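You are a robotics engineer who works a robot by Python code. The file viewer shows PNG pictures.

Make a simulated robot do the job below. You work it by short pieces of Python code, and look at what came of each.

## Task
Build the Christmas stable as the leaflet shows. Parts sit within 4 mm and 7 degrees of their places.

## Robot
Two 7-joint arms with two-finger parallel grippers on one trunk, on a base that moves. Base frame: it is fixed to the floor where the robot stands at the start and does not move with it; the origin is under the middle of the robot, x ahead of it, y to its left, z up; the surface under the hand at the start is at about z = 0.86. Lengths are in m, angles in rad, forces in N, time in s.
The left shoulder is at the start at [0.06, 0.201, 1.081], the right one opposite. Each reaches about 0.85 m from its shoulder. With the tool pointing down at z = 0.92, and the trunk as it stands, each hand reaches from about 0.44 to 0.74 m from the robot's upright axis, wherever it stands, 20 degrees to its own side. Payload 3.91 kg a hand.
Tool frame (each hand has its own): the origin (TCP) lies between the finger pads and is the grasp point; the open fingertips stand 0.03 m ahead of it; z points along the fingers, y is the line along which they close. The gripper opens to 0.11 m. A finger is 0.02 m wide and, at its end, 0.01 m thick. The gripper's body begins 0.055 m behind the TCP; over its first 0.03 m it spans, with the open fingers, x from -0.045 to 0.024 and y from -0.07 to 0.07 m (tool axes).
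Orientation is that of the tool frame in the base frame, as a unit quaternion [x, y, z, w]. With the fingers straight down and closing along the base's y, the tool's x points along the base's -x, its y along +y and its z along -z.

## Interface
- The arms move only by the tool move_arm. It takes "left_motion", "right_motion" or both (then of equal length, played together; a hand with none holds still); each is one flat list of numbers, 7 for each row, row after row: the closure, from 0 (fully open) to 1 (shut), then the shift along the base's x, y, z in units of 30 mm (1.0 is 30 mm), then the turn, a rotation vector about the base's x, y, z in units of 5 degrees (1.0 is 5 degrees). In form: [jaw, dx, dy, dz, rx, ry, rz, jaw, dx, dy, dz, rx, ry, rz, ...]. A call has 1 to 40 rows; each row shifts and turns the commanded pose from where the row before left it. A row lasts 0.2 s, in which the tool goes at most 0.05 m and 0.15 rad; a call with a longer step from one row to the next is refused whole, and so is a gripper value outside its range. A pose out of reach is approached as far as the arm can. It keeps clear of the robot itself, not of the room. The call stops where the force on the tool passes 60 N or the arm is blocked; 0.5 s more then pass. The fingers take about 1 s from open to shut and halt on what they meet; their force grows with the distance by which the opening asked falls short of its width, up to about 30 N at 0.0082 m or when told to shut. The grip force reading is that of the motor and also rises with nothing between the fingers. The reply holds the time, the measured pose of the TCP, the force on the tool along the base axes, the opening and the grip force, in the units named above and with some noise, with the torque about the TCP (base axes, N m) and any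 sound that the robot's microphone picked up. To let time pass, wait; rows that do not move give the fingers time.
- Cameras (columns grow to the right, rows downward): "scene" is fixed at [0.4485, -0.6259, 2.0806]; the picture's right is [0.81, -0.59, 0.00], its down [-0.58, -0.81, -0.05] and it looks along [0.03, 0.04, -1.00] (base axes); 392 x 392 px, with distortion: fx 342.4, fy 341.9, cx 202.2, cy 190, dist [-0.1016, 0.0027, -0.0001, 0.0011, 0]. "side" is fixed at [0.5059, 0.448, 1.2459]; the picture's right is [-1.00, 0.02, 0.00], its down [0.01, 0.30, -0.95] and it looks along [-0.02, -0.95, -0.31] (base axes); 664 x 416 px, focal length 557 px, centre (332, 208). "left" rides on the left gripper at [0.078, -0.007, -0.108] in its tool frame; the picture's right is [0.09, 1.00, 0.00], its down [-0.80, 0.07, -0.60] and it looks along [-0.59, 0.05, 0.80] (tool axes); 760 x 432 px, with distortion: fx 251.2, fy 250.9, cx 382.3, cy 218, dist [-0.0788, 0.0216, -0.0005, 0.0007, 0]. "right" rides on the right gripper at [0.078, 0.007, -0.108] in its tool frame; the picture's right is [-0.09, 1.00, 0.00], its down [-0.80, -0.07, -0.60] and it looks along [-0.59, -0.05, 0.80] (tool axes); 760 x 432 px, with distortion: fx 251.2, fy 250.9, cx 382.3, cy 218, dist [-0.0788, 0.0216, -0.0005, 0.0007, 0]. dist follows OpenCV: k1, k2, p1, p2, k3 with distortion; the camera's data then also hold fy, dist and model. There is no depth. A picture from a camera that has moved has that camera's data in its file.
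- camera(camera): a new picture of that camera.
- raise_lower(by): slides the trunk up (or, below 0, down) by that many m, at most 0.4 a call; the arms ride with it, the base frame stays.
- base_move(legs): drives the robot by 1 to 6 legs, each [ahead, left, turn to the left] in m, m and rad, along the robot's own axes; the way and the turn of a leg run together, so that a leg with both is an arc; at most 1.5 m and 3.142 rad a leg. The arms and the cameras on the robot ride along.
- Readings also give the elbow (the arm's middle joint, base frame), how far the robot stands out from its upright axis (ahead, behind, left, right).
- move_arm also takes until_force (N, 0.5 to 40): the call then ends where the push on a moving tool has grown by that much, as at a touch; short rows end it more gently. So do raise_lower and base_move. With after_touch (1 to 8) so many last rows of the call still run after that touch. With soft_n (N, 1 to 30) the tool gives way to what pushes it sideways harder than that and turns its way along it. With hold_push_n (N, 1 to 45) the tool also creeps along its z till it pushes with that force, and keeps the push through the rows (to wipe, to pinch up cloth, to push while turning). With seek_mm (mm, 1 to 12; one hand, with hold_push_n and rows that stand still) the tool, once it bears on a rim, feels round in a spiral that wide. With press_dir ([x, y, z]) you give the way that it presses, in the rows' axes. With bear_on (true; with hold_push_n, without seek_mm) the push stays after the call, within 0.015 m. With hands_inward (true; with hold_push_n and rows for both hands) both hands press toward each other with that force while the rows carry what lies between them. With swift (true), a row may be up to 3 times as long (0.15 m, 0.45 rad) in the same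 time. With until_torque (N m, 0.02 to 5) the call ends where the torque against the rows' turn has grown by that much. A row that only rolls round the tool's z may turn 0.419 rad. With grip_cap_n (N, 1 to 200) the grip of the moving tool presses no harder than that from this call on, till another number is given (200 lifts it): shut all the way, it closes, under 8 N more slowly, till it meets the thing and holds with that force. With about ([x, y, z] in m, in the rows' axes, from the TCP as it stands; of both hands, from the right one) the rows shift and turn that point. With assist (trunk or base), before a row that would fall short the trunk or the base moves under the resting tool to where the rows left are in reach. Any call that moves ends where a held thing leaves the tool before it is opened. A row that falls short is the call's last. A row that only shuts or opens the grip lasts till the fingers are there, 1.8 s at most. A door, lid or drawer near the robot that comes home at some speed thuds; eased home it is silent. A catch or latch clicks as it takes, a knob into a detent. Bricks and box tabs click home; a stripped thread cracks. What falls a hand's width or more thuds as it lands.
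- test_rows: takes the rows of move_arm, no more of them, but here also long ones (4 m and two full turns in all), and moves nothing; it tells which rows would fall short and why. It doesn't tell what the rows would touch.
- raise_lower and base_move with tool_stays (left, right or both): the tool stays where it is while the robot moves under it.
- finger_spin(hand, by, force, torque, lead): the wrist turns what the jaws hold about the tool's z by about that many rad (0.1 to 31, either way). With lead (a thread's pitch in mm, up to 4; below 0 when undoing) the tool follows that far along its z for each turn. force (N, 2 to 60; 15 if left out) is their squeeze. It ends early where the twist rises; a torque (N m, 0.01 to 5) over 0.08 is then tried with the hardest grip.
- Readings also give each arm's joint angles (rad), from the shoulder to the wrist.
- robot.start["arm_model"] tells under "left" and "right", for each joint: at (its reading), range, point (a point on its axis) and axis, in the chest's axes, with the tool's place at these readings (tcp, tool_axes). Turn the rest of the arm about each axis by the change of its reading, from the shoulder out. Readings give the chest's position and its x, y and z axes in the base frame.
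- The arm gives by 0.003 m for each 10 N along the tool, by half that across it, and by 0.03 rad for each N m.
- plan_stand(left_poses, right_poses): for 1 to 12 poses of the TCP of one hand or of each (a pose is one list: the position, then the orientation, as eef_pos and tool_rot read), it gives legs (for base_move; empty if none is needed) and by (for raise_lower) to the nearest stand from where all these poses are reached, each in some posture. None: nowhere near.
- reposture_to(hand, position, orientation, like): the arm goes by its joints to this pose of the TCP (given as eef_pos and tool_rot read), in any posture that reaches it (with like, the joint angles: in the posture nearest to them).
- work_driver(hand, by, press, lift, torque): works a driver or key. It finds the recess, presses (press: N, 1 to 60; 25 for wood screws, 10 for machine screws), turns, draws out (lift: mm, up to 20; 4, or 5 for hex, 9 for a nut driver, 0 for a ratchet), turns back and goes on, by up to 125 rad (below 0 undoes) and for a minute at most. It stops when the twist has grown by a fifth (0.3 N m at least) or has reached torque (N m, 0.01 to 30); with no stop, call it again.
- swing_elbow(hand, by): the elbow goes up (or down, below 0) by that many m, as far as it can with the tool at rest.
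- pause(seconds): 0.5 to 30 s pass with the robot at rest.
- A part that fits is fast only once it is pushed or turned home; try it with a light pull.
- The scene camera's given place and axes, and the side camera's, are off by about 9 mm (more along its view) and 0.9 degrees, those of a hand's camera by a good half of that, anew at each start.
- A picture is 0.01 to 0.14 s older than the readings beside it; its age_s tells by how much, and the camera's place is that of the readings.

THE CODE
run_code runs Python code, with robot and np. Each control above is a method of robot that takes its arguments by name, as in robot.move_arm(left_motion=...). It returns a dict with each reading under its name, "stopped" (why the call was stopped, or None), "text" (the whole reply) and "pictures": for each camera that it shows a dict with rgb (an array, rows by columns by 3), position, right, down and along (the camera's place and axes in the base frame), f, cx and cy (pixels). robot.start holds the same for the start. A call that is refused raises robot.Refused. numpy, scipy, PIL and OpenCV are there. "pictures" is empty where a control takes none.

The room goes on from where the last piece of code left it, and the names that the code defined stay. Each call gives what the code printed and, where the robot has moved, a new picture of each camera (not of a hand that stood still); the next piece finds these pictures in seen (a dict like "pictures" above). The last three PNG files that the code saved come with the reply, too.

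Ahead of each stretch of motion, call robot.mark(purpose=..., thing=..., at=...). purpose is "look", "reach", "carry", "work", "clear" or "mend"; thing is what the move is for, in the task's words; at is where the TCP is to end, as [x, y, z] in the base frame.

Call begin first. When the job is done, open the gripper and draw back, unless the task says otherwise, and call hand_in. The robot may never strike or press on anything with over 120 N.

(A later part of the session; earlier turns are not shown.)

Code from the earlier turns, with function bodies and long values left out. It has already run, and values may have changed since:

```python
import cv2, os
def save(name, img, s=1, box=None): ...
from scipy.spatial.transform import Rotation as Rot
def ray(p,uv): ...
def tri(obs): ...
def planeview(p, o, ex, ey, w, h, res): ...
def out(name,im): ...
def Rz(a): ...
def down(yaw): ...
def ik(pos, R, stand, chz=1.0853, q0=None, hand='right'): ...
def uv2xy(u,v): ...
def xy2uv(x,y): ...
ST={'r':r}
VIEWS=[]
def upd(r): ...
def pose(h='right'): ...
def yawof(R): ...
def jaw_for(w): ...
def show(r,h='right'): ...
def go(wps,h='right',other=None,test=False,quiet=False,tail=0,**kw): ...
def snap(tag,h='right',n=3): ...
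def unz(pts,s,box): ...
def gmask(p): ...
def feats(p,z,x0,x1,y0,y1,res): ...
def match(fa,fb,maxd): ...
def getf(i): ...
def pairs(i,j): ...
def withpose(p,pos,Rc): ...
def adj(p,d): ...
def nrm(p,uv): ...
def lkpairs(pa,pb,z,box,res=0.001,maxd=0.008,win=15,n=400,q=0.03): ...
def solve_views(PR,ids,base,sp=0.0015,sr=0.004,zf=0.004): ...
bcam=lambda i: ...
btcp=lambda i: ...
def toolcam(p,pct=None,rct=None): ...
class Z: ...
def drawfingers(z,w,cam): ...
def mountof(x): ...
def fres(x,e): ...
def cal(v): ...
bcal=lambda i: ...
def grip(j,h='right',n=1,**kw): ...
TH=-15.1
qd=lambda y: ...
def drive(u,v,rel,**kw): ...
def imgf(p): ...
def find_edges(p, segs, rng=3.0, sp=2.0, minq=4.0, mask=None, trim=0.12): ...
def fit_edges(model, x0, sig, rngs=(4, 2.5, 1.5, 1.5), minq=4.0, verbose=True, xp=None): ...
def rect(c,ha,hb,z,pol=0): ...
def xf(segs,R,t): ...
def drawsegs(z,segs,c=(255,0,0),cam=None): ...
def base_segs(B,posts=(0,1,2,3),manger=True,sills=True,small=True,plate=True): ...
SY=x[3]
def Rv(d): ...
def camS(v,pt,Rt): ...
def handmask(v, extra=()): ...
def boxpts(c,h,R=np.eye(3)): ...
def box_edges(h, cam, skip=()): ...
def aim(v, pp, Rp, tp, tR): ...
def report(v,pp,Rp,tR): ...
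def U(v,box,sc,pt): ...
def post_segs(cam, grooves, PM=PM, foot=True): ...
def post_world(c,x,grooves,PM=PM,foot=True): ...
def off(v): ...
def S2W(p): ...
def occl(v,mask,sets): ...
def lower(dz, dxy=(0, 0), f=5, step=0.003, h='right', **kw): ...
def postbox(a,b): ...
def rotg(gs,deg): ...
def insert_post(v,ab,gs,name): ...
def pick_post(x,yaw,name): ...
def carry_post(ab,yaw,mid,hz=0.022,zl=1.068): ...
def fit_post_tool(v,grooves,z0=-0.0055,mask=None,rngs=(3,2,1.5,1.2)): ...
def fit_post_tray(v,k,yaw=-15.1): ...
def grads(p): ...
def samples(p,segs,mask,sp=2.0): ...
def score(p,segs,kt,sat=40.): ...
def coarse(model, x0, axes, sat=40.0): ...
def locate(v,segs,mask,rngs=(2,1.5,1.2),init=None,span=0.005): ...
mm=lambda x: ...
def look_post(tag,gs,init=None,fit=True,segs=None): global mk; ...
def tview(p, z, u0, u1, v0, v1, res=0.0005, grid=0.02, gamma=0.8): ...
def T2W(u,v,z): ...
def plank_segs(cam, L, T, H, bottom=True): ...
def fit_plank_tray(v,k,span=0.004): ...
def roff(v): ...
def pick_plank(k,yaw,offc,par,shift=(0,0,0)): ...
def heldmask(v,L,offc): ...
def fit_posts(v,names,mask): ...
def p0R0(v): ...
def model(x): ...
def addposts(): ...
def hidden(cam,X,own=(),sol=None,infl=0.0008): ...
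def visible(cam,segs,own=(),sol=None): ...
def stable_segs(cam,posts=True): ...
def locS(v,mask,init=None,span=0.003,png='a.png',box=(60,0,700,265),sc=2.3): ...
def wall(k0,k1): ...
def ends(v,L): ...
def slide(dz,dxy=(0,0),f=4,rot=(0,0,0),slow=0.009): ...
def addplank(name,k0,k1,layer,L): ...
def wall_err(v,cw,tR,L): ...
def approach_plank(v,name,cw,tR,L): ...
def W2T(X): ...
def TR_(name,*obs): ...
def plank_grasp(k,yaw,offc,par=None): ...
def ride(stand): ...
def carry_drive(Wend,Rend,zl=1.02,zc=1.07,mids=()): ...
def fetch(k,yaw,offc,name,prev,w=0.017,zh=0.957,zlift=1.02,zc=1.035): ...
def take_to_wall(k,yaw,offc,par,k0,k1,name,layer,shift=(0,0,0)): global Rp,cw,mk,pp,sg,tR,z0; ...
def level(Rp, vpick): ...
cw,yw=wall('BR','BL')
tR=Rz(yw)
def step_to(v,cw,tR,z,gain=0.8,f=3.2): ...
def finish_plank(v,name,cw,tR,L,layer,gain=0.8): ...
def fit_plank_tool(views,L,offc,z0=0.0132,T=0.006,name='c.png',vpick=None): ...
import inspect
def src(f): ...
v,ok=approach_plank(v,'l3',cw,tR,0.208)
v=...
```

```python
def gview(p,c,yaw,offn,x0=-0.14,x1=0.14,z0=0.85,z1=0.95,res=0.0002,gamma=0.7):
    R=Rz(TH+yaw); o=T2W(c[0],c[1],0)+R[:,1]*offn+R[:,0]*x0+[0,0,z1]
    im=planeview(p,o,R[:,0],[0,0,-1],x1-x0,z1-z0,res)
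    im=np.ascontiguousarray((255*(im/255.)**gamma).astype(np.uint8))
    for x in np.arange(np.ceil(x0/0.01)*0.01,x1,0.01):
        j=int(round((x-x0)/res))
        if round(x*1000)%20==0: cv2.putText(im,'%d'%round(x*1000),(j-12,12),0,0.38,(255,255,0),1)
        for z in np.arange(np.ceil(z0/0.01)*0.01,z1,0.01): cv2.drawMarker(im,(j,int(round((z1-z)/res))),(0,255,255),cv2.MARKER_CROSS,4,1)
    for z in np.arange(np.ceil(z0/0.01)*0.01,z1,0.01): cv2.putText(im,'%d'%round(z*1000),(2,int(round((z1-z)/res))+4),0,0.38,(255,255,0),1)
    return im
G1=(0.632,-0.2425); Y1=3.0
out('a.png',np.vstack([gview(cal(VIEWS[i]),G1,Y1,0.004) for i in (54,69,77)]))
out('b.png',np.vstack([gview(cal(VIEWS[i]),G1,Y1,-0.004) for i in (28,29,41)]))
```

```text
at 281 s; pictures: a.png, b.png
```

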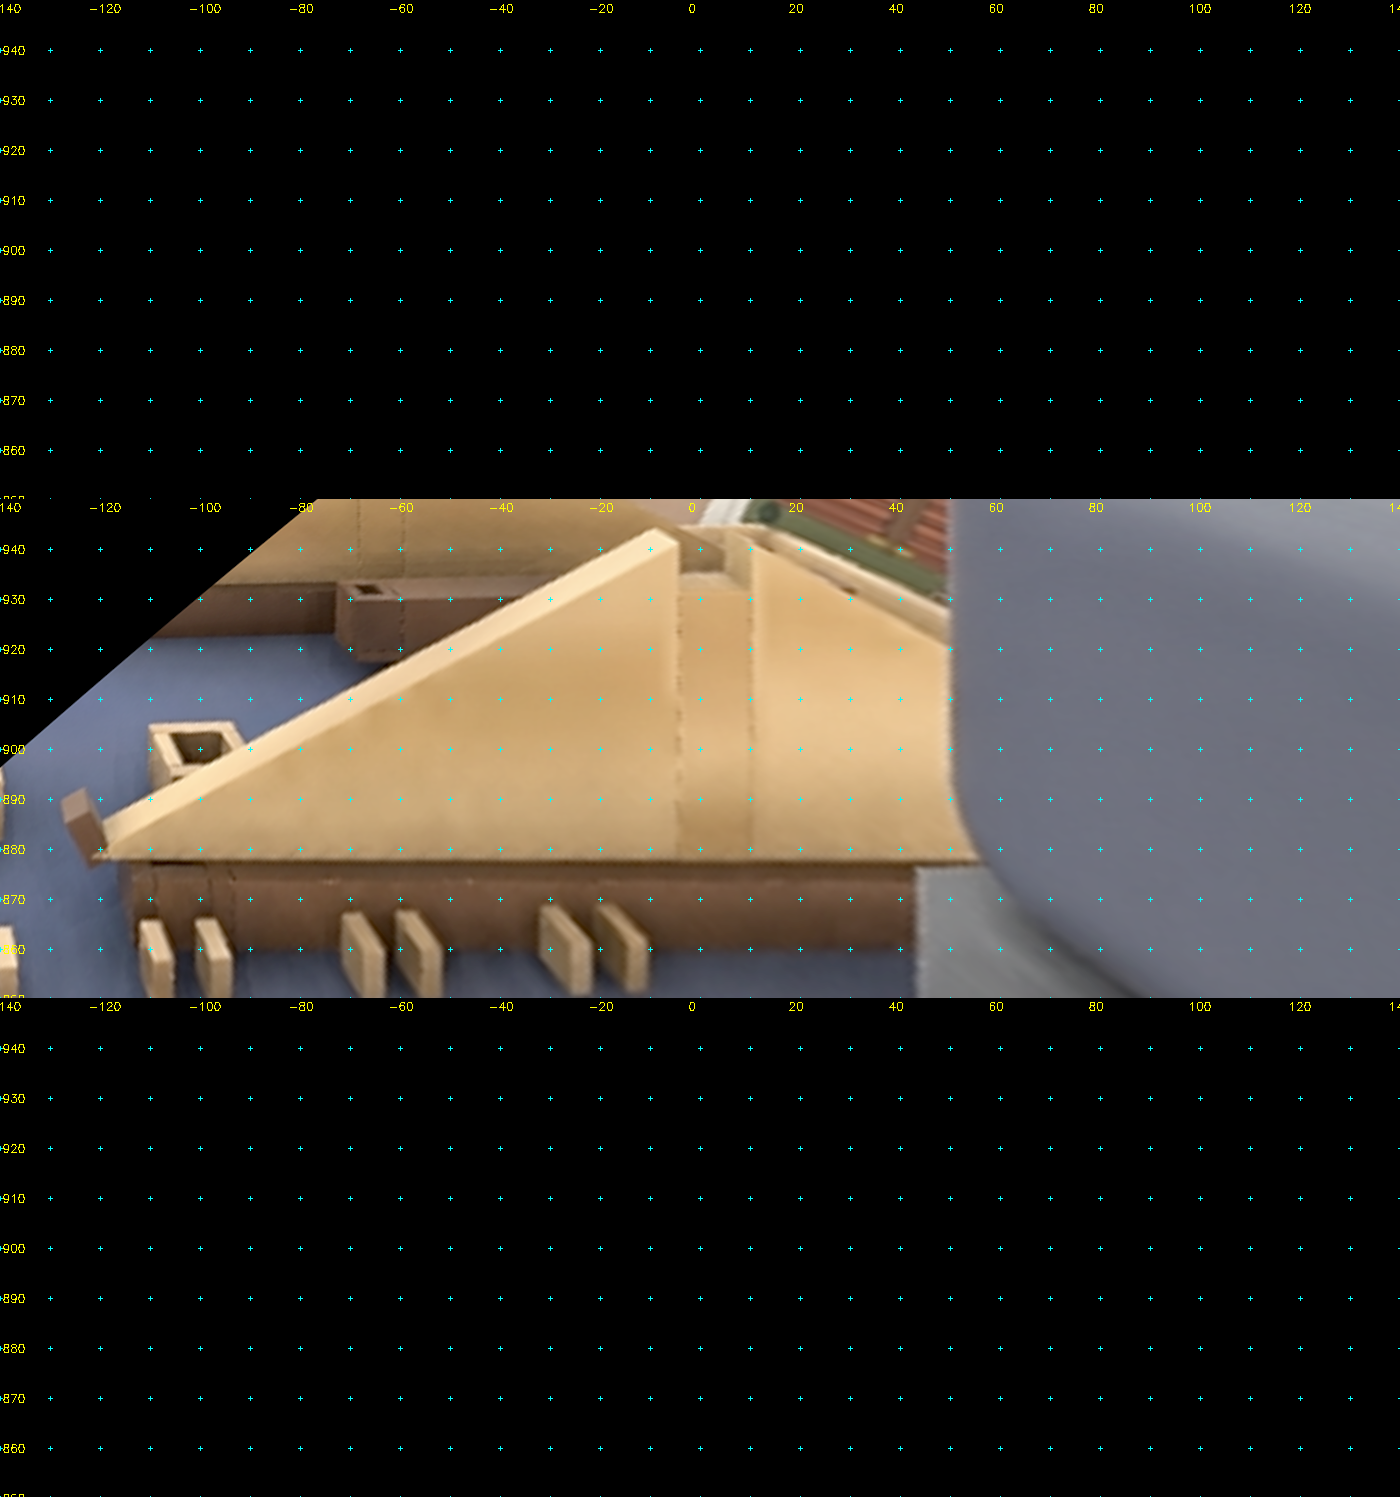

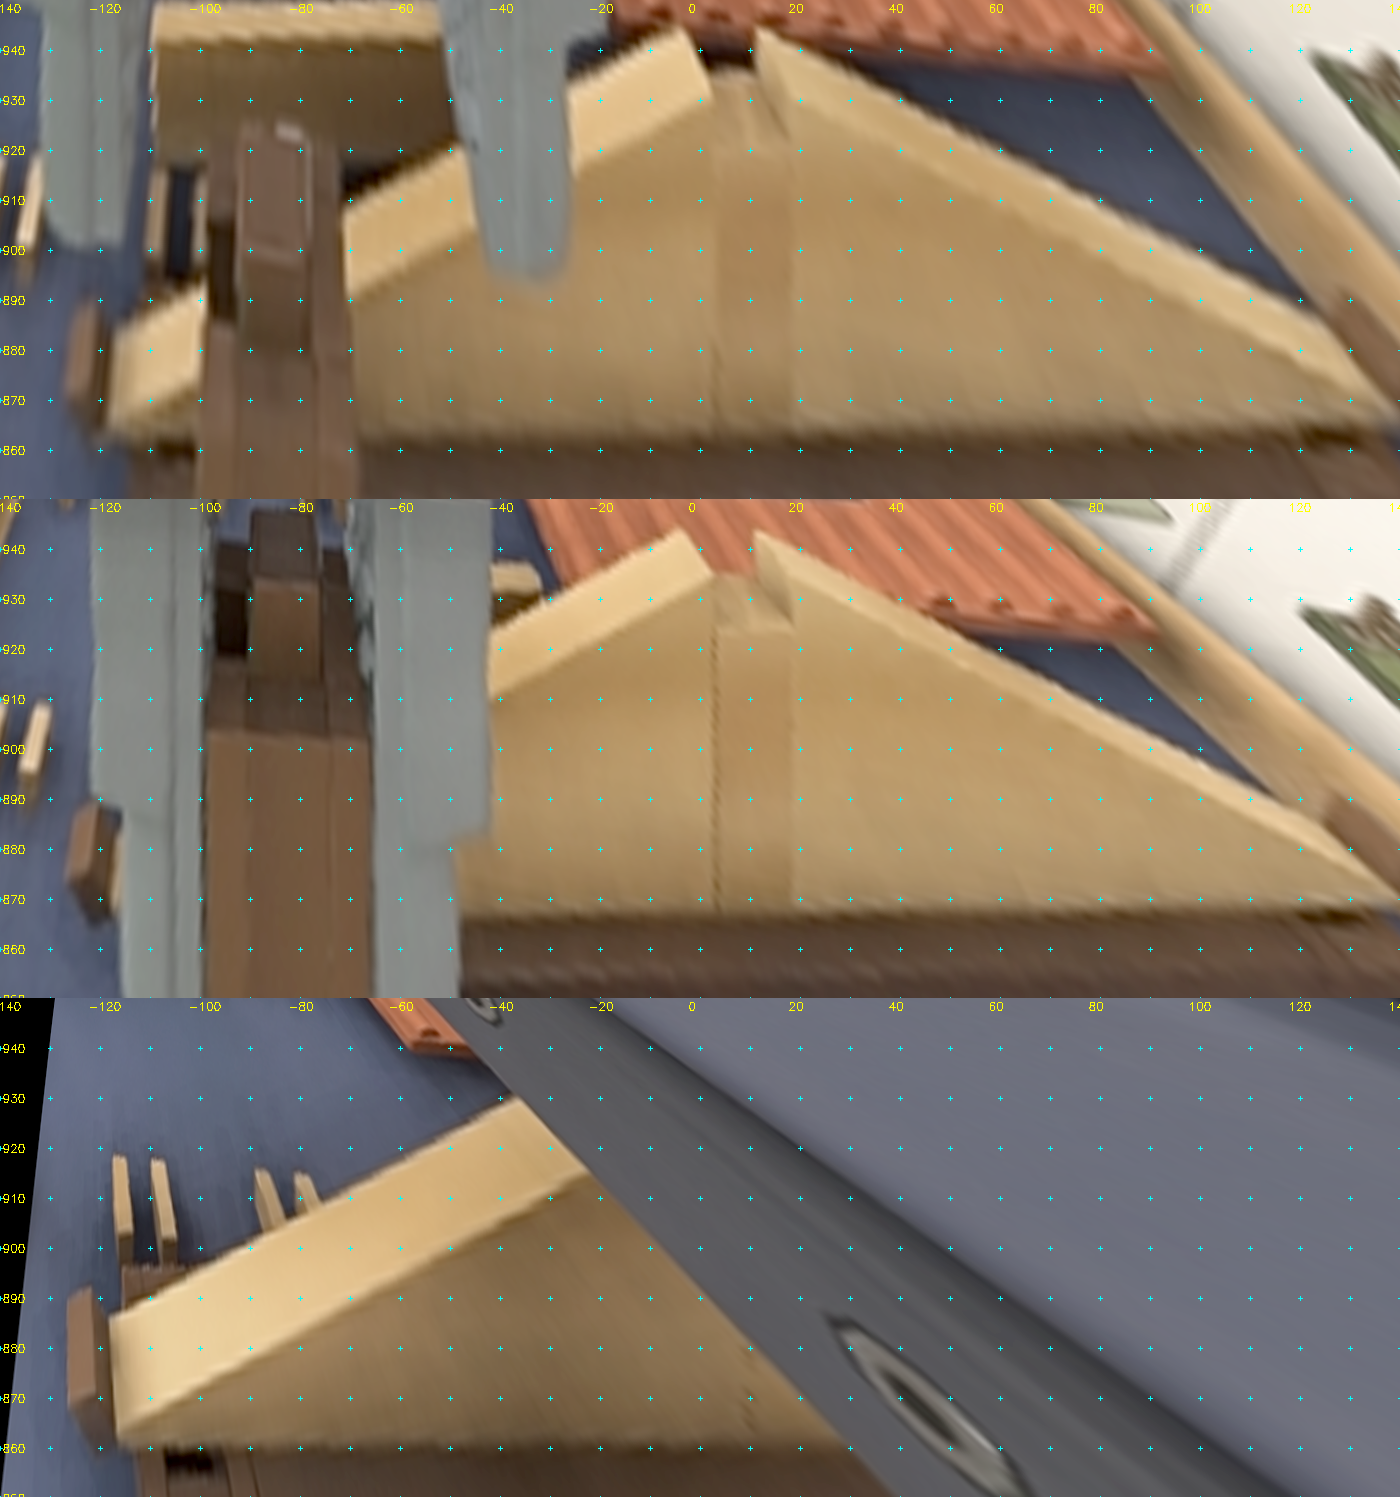

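```python
def prism(P,y0,y1):
    P=np.array(P,float); n=len(P)
    V=np.array([[p[0],y0,p[1]] for p in P]+[[p[0],y1,p[1]] for p in P])
    F=[list(range(n)),list(range(n,2*n))]+[[i,(i+1)%n,n+(i+1)%n,n+i] for i in range(n)]
    return V,F
def pbox(x0,x1,y0,y1,z0,z1): return prism([(x0,z0),(x1,z0),(x1,z1),(x0,z1)],y0,y1)
def sxf(sols,R,t): return [(V@R.T+t,F) for V,F in sols]
def planes(V,F):
    c=V.mean(0); N=[];D=[]
    for f in F:
        Q=V[f]; n=np.linalg.svd(Q-Q.mean(0))[2][2]
        if n@(Q[0]-c)<0: n=-n
        N.append(n);D.append(n@Q.mean(0))
    return np.array(N),np.array(D)
def hid_sol(cam,X,N,D,infl=0.0,back=0.0006):
    d=X-cam; L=np.linalg.norm(d,axis=1); num=(D+infl-N@cam)[None,:]; den=d@N.T
    den=np.where(np.abs(den)<1e-12,1e-12,den); t=num/den
    tn=np.where(den<0,t,-1e9).max(1); tf=np.where(den>0,t,1e9).min(1)
    return (tn<tf)&(tf>0)&(tn<1-back/L)
def vis_spec(sols,cam,occ=(),skip=None,infl=0.0002):
    PLN=[planes(*s) for s in list(sols)+list(occ)]; spec=[]
    for k,(V,F) in enumerate(sols):
        N,D=PLN[k]; fr=(N@cam-D)>0; E={}
        for fi,f in enumerate(F):
            for a,b in zip(f,f[1:]+f[:1]): E.setdefault((min(a,b),max(a,b)),[]).append(fi)
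        for (a,b),fs in E.items():
            if not fr[fs].any(): continue
            if skip is not None and skip(k,a,b): continue
            n=int(np.clip(np.linalg.norm(V[a]-V[b])/0.001,6,120)); t=np.linspace(0,1,n); X=V[a]+(V[b]-V[a])*t[:,None]; vis=np.ones(n,bool)
            for j,(N2,D2) in enumerate(PLN):
                if j!=k: vis&=~hid_sol(cam,X,N2,D2,infl if j<len(sols) else 0.001,back=0.0015)
            i=0
            while i<n:
                if vis[i]:
                    j=i
                    while j+1<n and vis[j+1] and (j-i)<45: j+=1
                    if j-i>=3: spec.append((k,a,b,t[i],t[j]))
                    i=j+1
                else: i+=1
    return spec
def spec_segs(sols,spec): return [(sols[k][0][a]+(sols[k][0][b]-sols[k][0][a])*t0,sols[k][0][a]+(sols[k][0][b]-sols[k][0][a])*t1,0) for k,a,b,t0,t1 in spec]
GM=dict(BL=0.120,BW=0.010,BH=0.014,T=0.008,NW=0.0074,HA=0.078,HN=0.070,SL=27.0,XE=0.125,L0=0.1215,LT=0.005,LH=0.008)
def gable(m):
    ta=np.tan(np.radians(m['SL'])); t=m['T']/2; S=[pbox(-m['BL'],m['BL'],-m['BW'],m['BW'],0,m['BH'])]
    ze=lambda x:m['HA']-(x-m['NW'])*ta
    for s in(-1,1):
        S.append(prism([(s*m['NW'],m['BH']),(s*m['XE'],m['BH']),(s*m['XE'],max(ze(m['XE']),m['BH']+0.0003)),(s*m['NW'],m['HA'])],-t,t))
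    S.append(pbox(-m['NW'],m['NW'],-t,t,m['BH'],m['HN']))
    a=np.radians(m['SL'])
    for s in(-1,1):
        e=np.array([s*np.cos(a),-np.sin(a)]); n=np.array([s*np.sin(a),np.cos(a)]); o=np.array([s*m['L0'],ze(m['L0'])])
        S.append(prism([o-n*0.001,o+e*m['LT']-n*0.001,o+e*m['LT']+n*m['LH'],o+n*m['LH']],-t,t))
    return S
def gskip(k,a,b):
    if k in(1,2) and (a,b) in((0,3),(4,7)): return True
    if k==3 and (a,b) in((0,3),(4,7),(1,2),(5,6)): return True
    return False
GP={1:[0.635,-0.2425,3.0],2:[0.624,-0.377,-2.0]}; ZF=0.861
def gW(m,par,z=None): return sxf(gable(m),Rz(TH+par[2]),T2W(par[0],par[1],ZF if z is None else z))
ims=[]
for i,box in ((18,(260,30,580,260)),(28,(140,0,460,230))):
    c=cal(VIEWS[i]); z=Z(c,box,5,gamma=0.75)
    for k in(1,2):
        so=gW(GM,GP[k]); drawsegs(z,spec_segs(so,vis_spec(so,c['position'],skip=gskip)))
    z.save('ab'[i==28]+'.png')
```

```text
at 281 s; pictures: a.png, b.png
```

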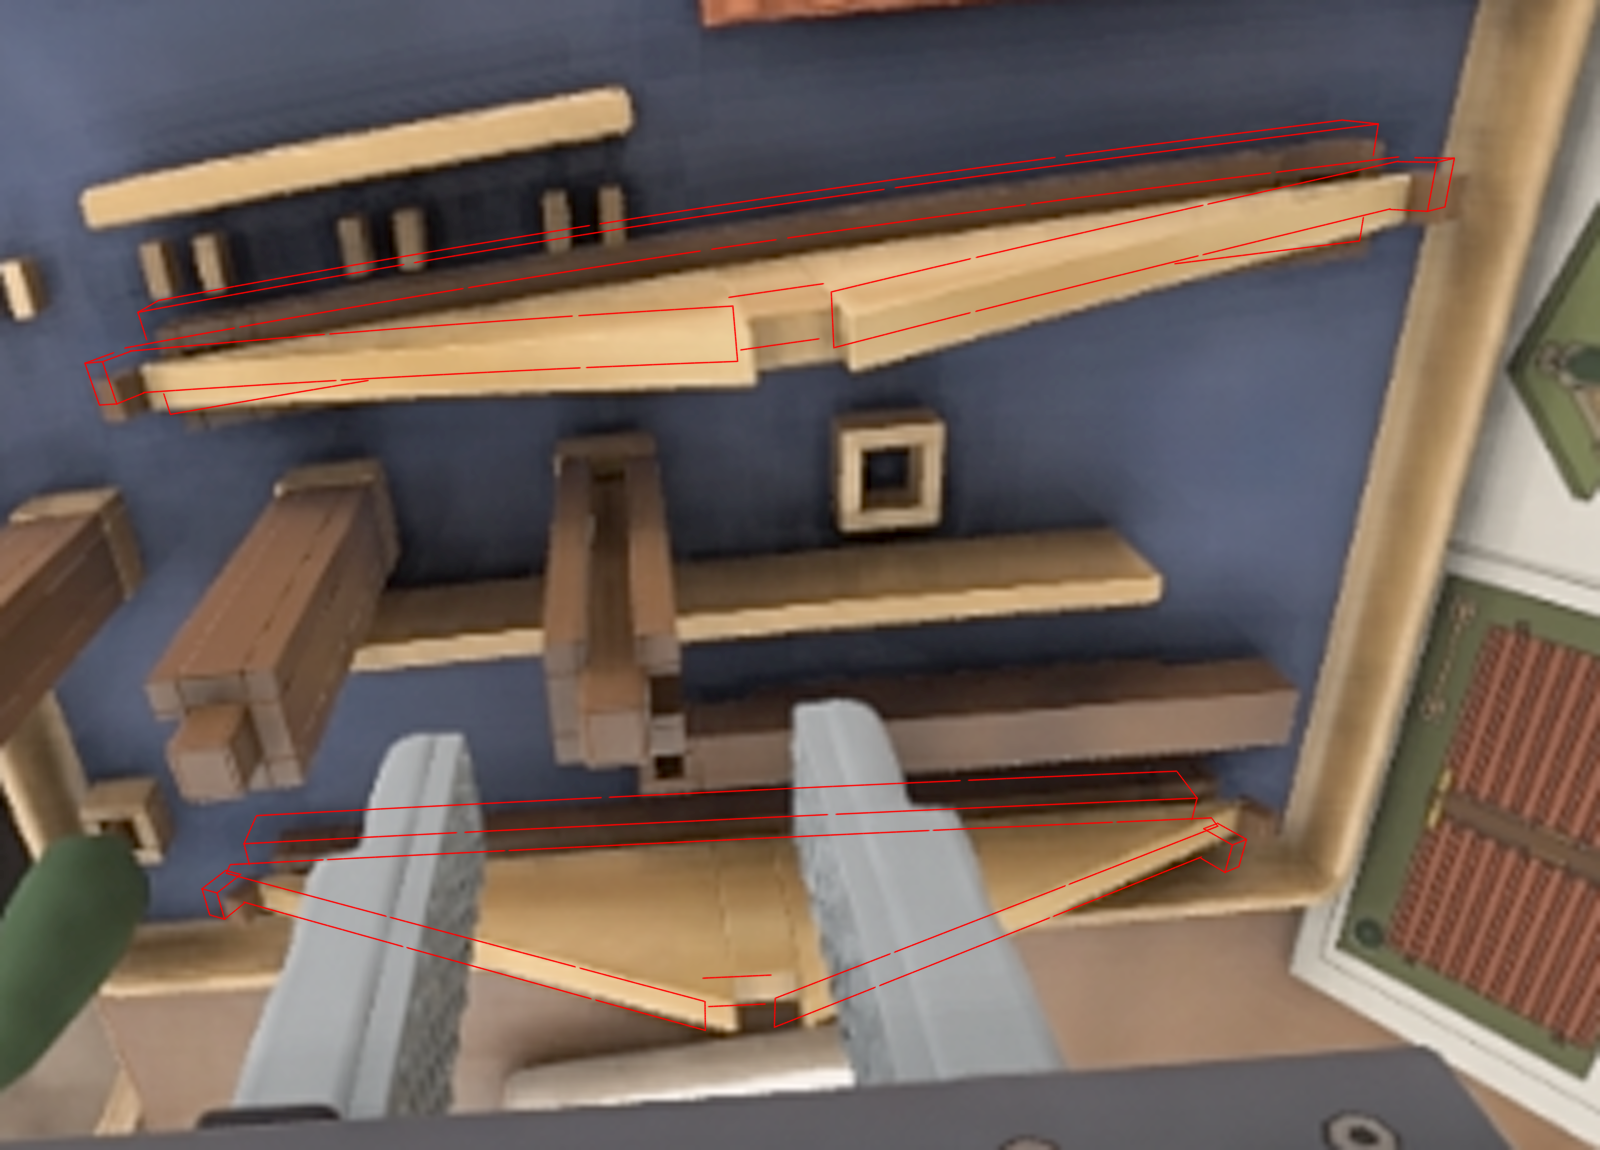

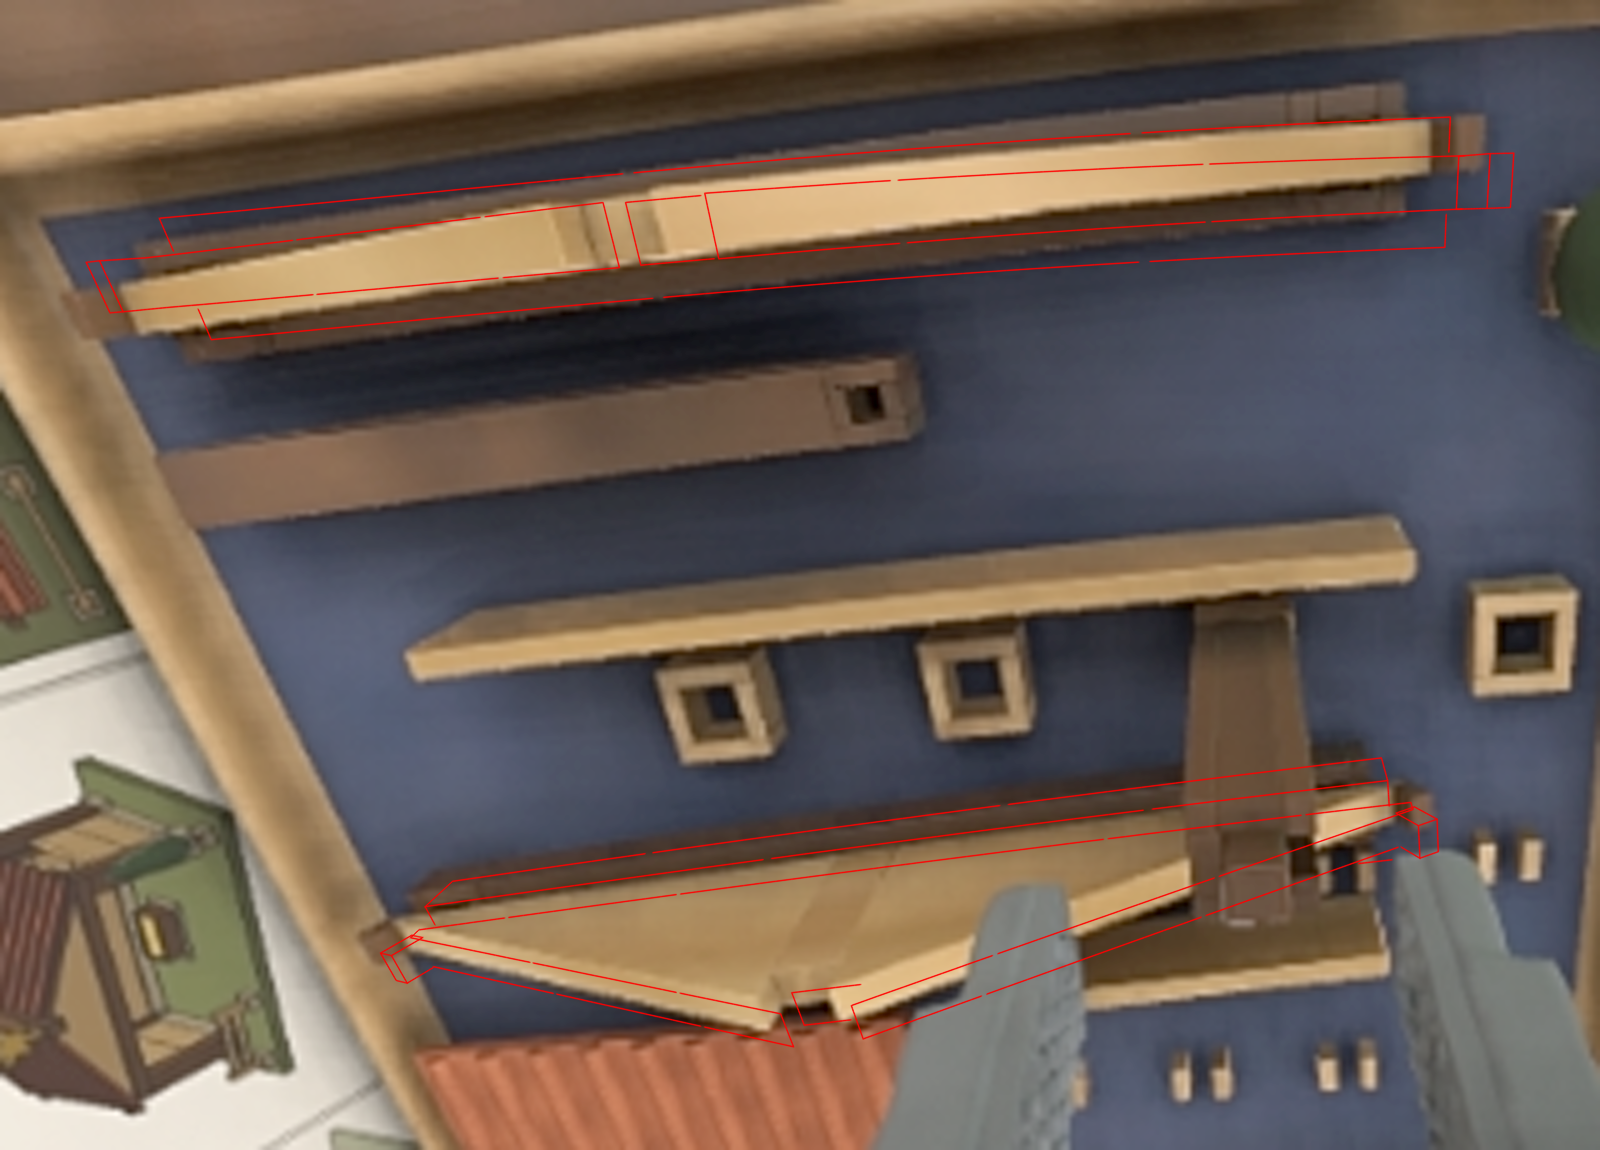

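```python
idx=[18,19,28,29,12,14,33,40,41,69]
CV={i:cal(VIEWS[i]) for i in idx}
for c in CV.values(): imgf(c); grads(c)
held={19:1,29:1,14:1}
MK={i:handmask(VIEWS[i],[boxpts([0,0,0.04],[0.011,0.011,0.065])] if i in held else []) for i in idx}
keys=list(GM); 
def unpack(x):
    m=dict(zip(keys,x[:len(keys)])); n=len(keys); return m,{1:x[n:n+3],2:x[n+3:n+6]},x[n+6],x[n+7:].reshape(-1,3)
def mkspec(x):
    m,gp,z,o=unpack(x); sp={}
    for i in idx:
        so=gW(m,gp[1],z)+gW(m,gp[2],z); sp[i]=vis_spec(so,CV[i]['position'],skip=lambda k,a,b:gskip(k%6,a,b))
    return sp
def gmodel(x):
    m,gp,z,o=unpack(x); so=gW(m,gp[1],z)+gW(m,gp[2],z)
    return [(CV[i],xf(spec_segs(so,SPC[i]),np.eye(3),o[n]),MK[i]) for n,i in enumerate(idx)]
x=np.r_[[GM[k] for k in keys],0.638,-0.2455,3.0,0.630,-0.378,0.3,ZF,np.zeros(3*len(idx))]
SPC=mkspec(x); n=len(keys); g=np.arange(-0.003,0.0031,0.001)
x=coarse(gmodel,x,[(n,g),(n+1,g),(n+2,[-0.5,0,0.5])])
x=coarse(gmodel,x,[(n+3,g),(n+4,g),(n+5,[-1,-0.5,0,0.5,1])])
print(x[n:n+7]); SPC=mkspec(x)
sig=np.r_[[0.002 if k!='SL' else 1.5 for k in keys],0.003,0.003,1,0.003,0.003,1,0.001,[0.001]*(3*len(idx))]
x,sd=fit_edges(gmodel,x,sig,rngs=(3,2))
SPC=mkspec(x); x1,sd=fit_edges(gmodel,x,sig,rngs=(1.5,1.2))
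m,gp,z,o=unpack(x1); print({k:round(v*1000 if k!='SL' else v,2) for k,v in m.items()},gp,z,np.round(o*1000,1)); print(np.round(sd[:n]*1000,2))
for (c,sg,mk_),i in zip(gmodel(x1),idx):
    if i==18: drawsegs(Z(c,(260,30,580,260),5,gamma=0.75),sg).save('a.png')
    if i==28: drawsegs(Z(c,(140,0,460,230),5,gamma=0.75),sg).save('b.png')
    if i==69: drawsegs(Z(c,(0,120,260,380),5,gamma=0.75),sg).save('c.png')
```

```text
[ 0.638  -0.2465  3.5     0.632  -0.378   0.3     0.861 ]
n 8933 med 0.17 in 0.89
n 8780 med 0.16 in 0.94
{'BL': np.float64(119.98), 'BW': np.float64(10.07), 'BH': np.float64(13.59), 'T': np.float64(8.02), 'NW': np.float64(7.53), 'HA': np.float64(78.32), 'HN': np.float64(68.65), 'SL': np.float64(27.97), 'XE': np.float64(124.13), 'L0': np.float64(124.23), 'LT': np.float64(-0.06), 'LH': np.float64(7.78)} {1: array([ 0.6384, -0.2466,  3.1998]), 2: array([ 0.6314, -0.3779,  0.1565])} 0.8615705304648376 [[-0.8  0.8 -0.4]
 [-0.5  0.2 -0.2]
 [ 0.4 -0.3 -0.5]
 [ 0.7  0.1  0. ]
 [-0.9 -0.4  1. ]
 [-0.3  0.   0.2]
 [ 0.7 -0.6  0.8]
 [ 0.2 -0.2  0. ]
 [ 0.1  0.  -0.3]
 [ 0.4  0.4 -0.1]]
[ 0.27  0.03  0.06  0.02  0.04  0.18  0.18 21.67  0.28  0.28  0.05  0.07]
at 281 s; pictures: a.png, b.png, c.png
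```

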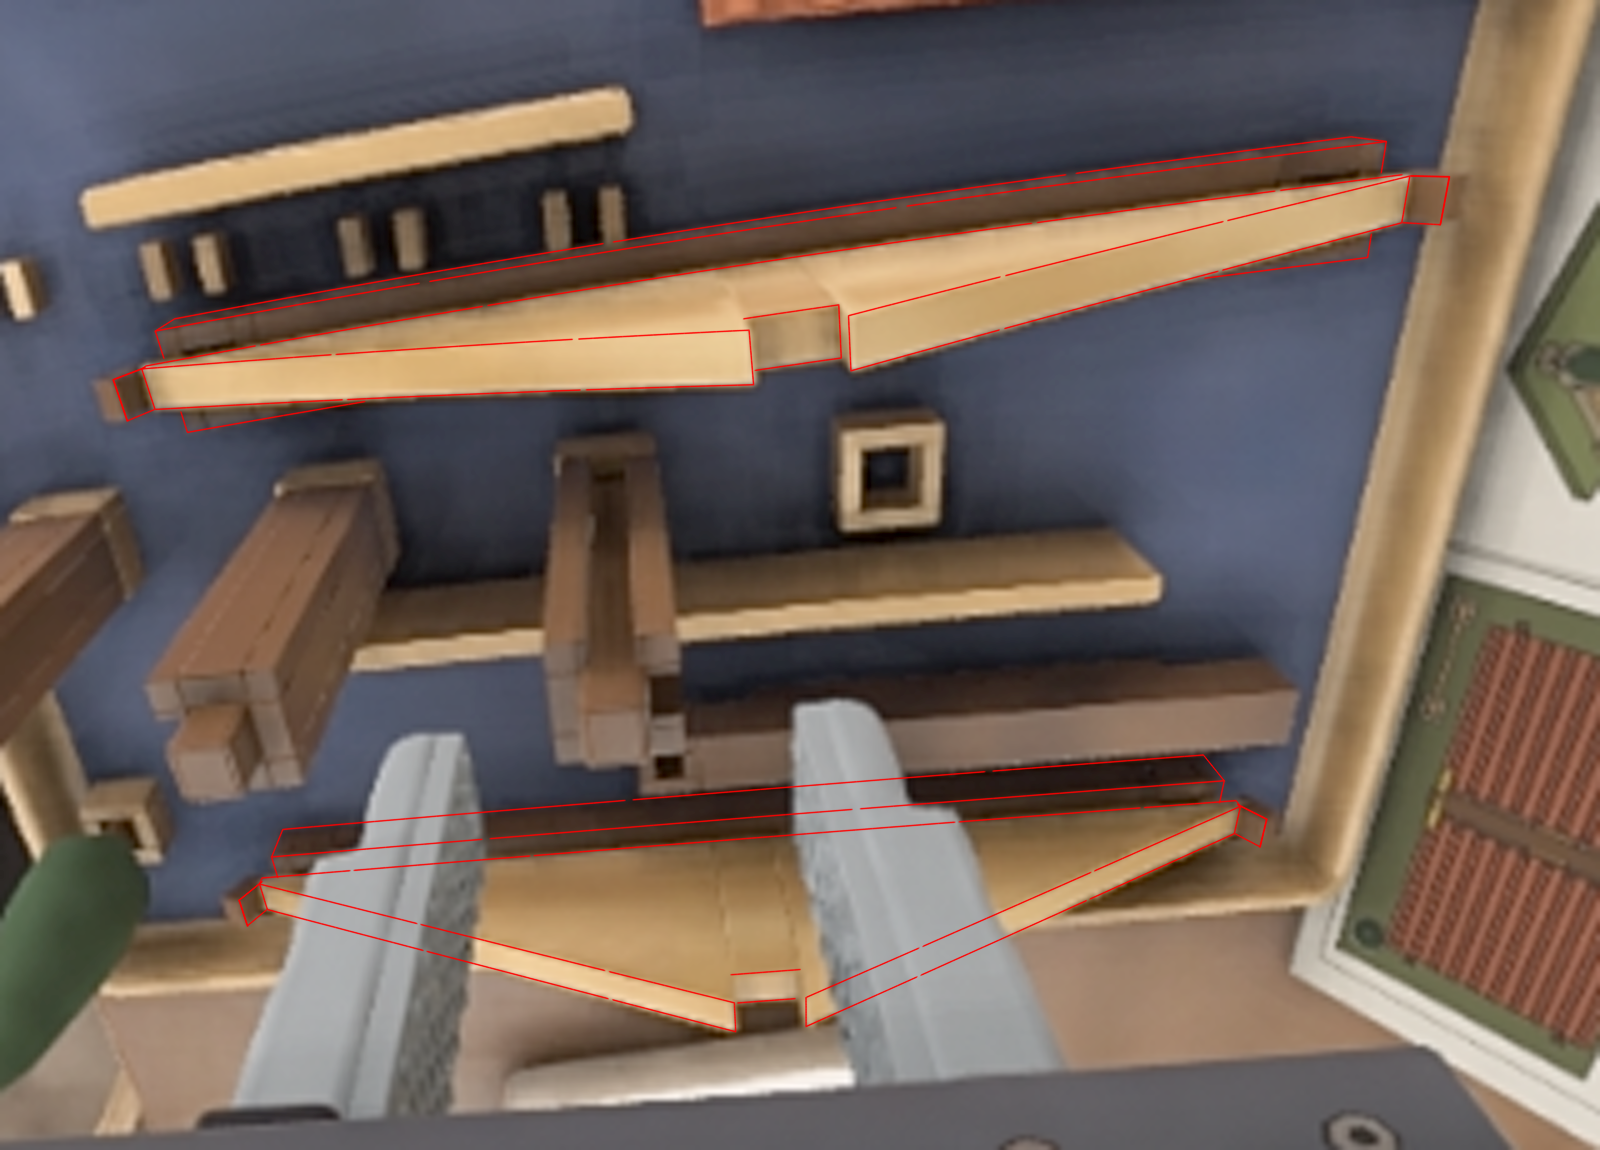

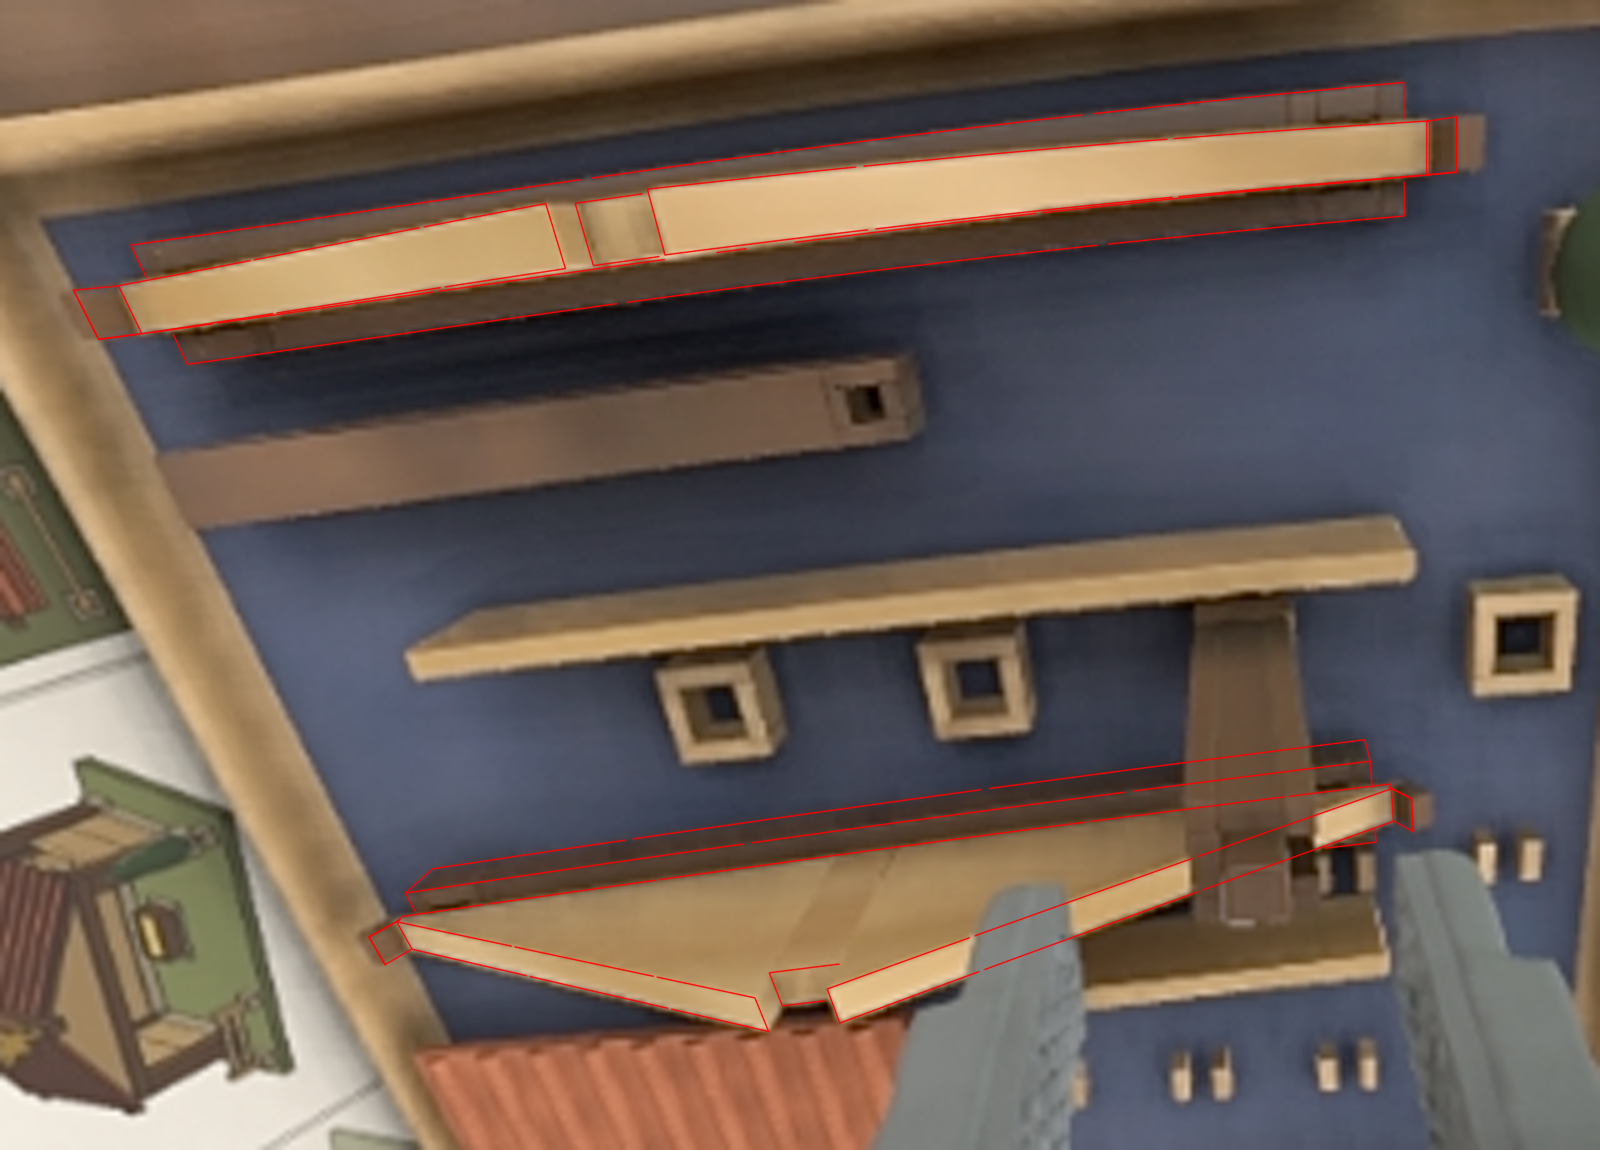

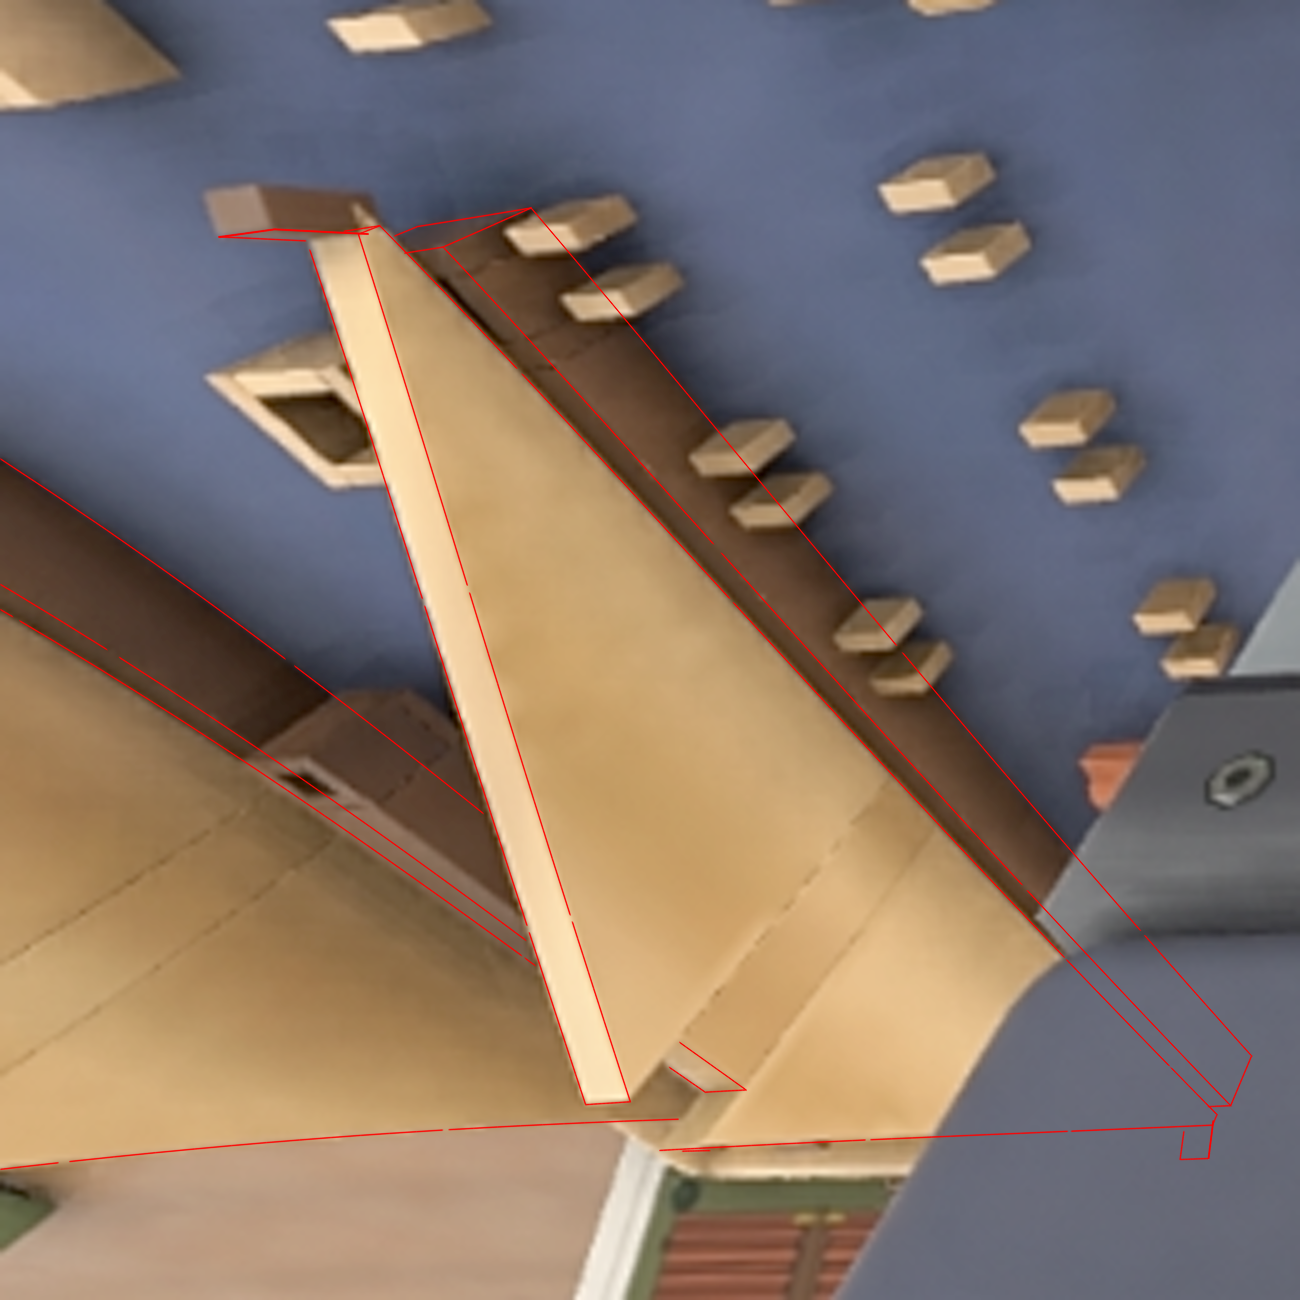

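```python
GM.update(m); GM.update(LT=0.004,LH=0.008,BL=0.120,BW=0.010,T=0.008,NW=0.0075,SL=28.0); GP={k:list(a) for k,a in gp.items()}; ZF=0.8615
GO=0.030; GZ=0.0695
def gable_grasp(par):
    R=down(TH+par[2]); return T2W(par[0],par[1],ZF+GZ)+R[:,0]*GO,R
g,Rg=gable_grasp(GP[1]); print(g,yawof(Rg))
cw,yw=wall('BR','BL'); tR=Rz(yw); W=S2W(np.array([*cw,0.097+GZ])-tR[:,0]*GO); print(W,yw)
p,R=pose()
for z in (0.025,0.04):
    go([(p+[0,0,0.05],None,None),(g+[0,0,0.11],Rg,None),(g,Rg,None),(g+[0,0,0.14],Rg,None),(W+[0,0,z],down(SY+yw),None)],test=True,step=0.3,rstep=0.5,blend=0)
print(ST['r']['text'])
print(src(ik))
```

```text
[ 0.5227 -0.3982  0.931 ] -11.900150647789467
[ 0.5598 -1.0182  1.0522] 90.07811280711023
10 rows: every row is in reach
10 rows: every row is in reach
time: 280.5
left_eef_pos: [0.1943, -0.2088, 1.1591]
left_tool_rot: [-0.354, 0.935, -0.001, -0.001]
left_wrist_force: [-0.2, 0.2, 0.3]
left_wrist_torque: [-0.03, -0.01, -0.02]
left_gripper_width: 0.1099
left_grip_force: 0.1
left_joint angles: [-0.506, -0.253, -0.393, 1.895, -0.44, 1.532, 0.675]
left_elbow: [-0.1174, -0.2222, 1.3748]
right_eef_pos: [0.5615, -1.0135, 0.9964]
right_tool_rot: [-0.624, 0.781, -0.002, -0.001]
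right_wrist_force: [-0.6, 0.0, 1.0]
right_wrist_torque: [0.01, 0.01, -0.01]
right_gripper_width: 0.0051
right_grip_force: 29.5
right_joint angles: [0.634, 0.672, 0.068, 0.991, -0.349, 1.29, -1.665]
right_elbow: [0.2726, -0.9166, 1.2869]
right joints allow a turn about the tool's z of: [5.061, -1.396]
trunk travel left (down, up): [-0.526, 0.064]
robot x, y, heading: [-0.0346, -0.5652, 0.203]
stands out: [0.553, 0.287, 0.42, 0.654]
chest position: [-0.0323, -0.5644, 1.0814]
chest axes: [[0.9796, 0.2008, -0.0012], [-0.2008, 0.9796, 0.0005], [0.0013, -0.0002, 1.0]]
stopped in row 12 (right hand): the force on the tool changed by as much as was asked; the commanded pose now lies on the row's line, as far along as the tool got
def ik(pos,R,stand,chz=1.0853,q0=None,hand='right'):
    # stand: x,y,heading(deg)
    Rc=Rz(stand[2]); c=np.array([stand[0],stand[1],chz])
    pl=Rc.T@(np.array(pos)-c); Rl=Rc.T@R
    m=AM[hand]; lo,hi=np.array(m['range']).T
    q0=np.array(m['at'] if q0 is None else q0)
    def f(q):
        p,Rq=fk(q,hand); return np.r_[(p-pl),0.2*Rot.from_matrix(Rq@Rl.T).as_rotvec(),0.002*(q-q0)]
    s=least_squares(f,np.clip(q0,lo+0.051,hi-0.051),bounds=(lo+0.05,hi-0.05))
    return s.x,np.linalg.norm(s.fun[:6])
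at 281 s; pictures: scene, side
```

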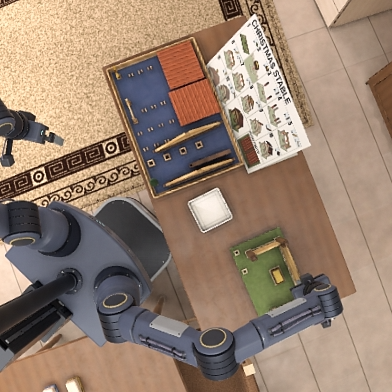

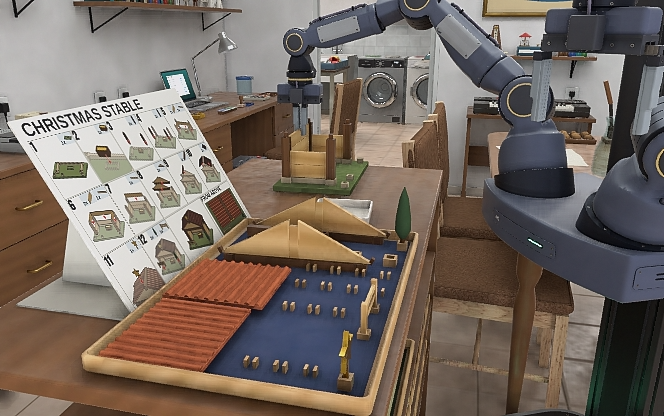

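```python
def fit_gable_tray(v,k,span=0.003):
    c=cal(v); imgf(c); grads(c); mk_=handmask(v); par=GP[k]
    sp=vis_spec(gW(GM,par),c['position'],skip=gskip)
    mm=lambda x:[(c,spec_segs(gW(GM,x[:3],x[3]),sp),mk_)]
    g=np.arange(-span,span+1e-6,0.0005)
    x0=coarse(mm,[*par,ZF],[(0,g),(1,g)])
    x,sd=fit_edges(mm,x0,[0.003,0.003,1.0,0.001],rngs=(2,1.5,1.2)); print(k,x,sd)
    drawsegs(Z(c,(290,0,490,265),4.5,gamma=0.8),mm(x)[0][1]).save('a.png')
    return x
p,R=pose()
robot.mark(purpose='clear',thing='long wall plank',at=[float(p[0]),float(p[1]),1.05])
grip(jaw_for(0.022))
g,Rg=gable_grasp(GP[1])
wp=[([p[0],p[1],1.045],None,None),([p[0]-0.004,p[1]+0.05,1.06],None,None),([g[0],g[1]-0.08,1.035],Rv(Rot.from_matrix(Rg@R.T).as_rotvec()*0.9)@R,None),([g[0],g[1],1.02],Rg,None),([g[0],g[1],0.985],Rg,None)]
t=go(wp,test=True); assert 'every row' in t['text']
robot.mark(purpose='reach',thing='gable',at=[float(a) for a in g])
go(wp,step=0.045,blend=0.02,tail=2)
v=snap('above g1'); x=fit_gable_tray(v,1)
```

```text
right t 281.3 stop None pos [ 0.5618 -1.0132  0.9963] yaw 77.25 tilt [-0.25 -0.05] F [-0.18, -0.08, 0.67] T [-0.01, 0.0, -0.02] w 0.022 g 0.0
   >> right joints allow a turn about the tool's z of: [5.061, -1.396]
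20 rows: every row is in reach
right t 286.2 stop None pos [ 0.5233 -0.3988  0.9854] yaw -11.71 tilt [-0.1   0.13] F [-0.05, 0.09, -0.21] T [0.02, 0.0, 0.01] w 0.022 g 0.0
   >> right joints allow a turn about the tool's z of: [2.269, -4.189]
view 84 above g1 cam in tool [ 0.0769  0.0056 -0.1092]
n 420 med 0.19 in 0.97
1 [ 0.6395 -0.247   3.3498  0.8609] [0.0001 0.     0.0313 0.0002]
at 286 s; pictures: scene, right, side, a.png
```

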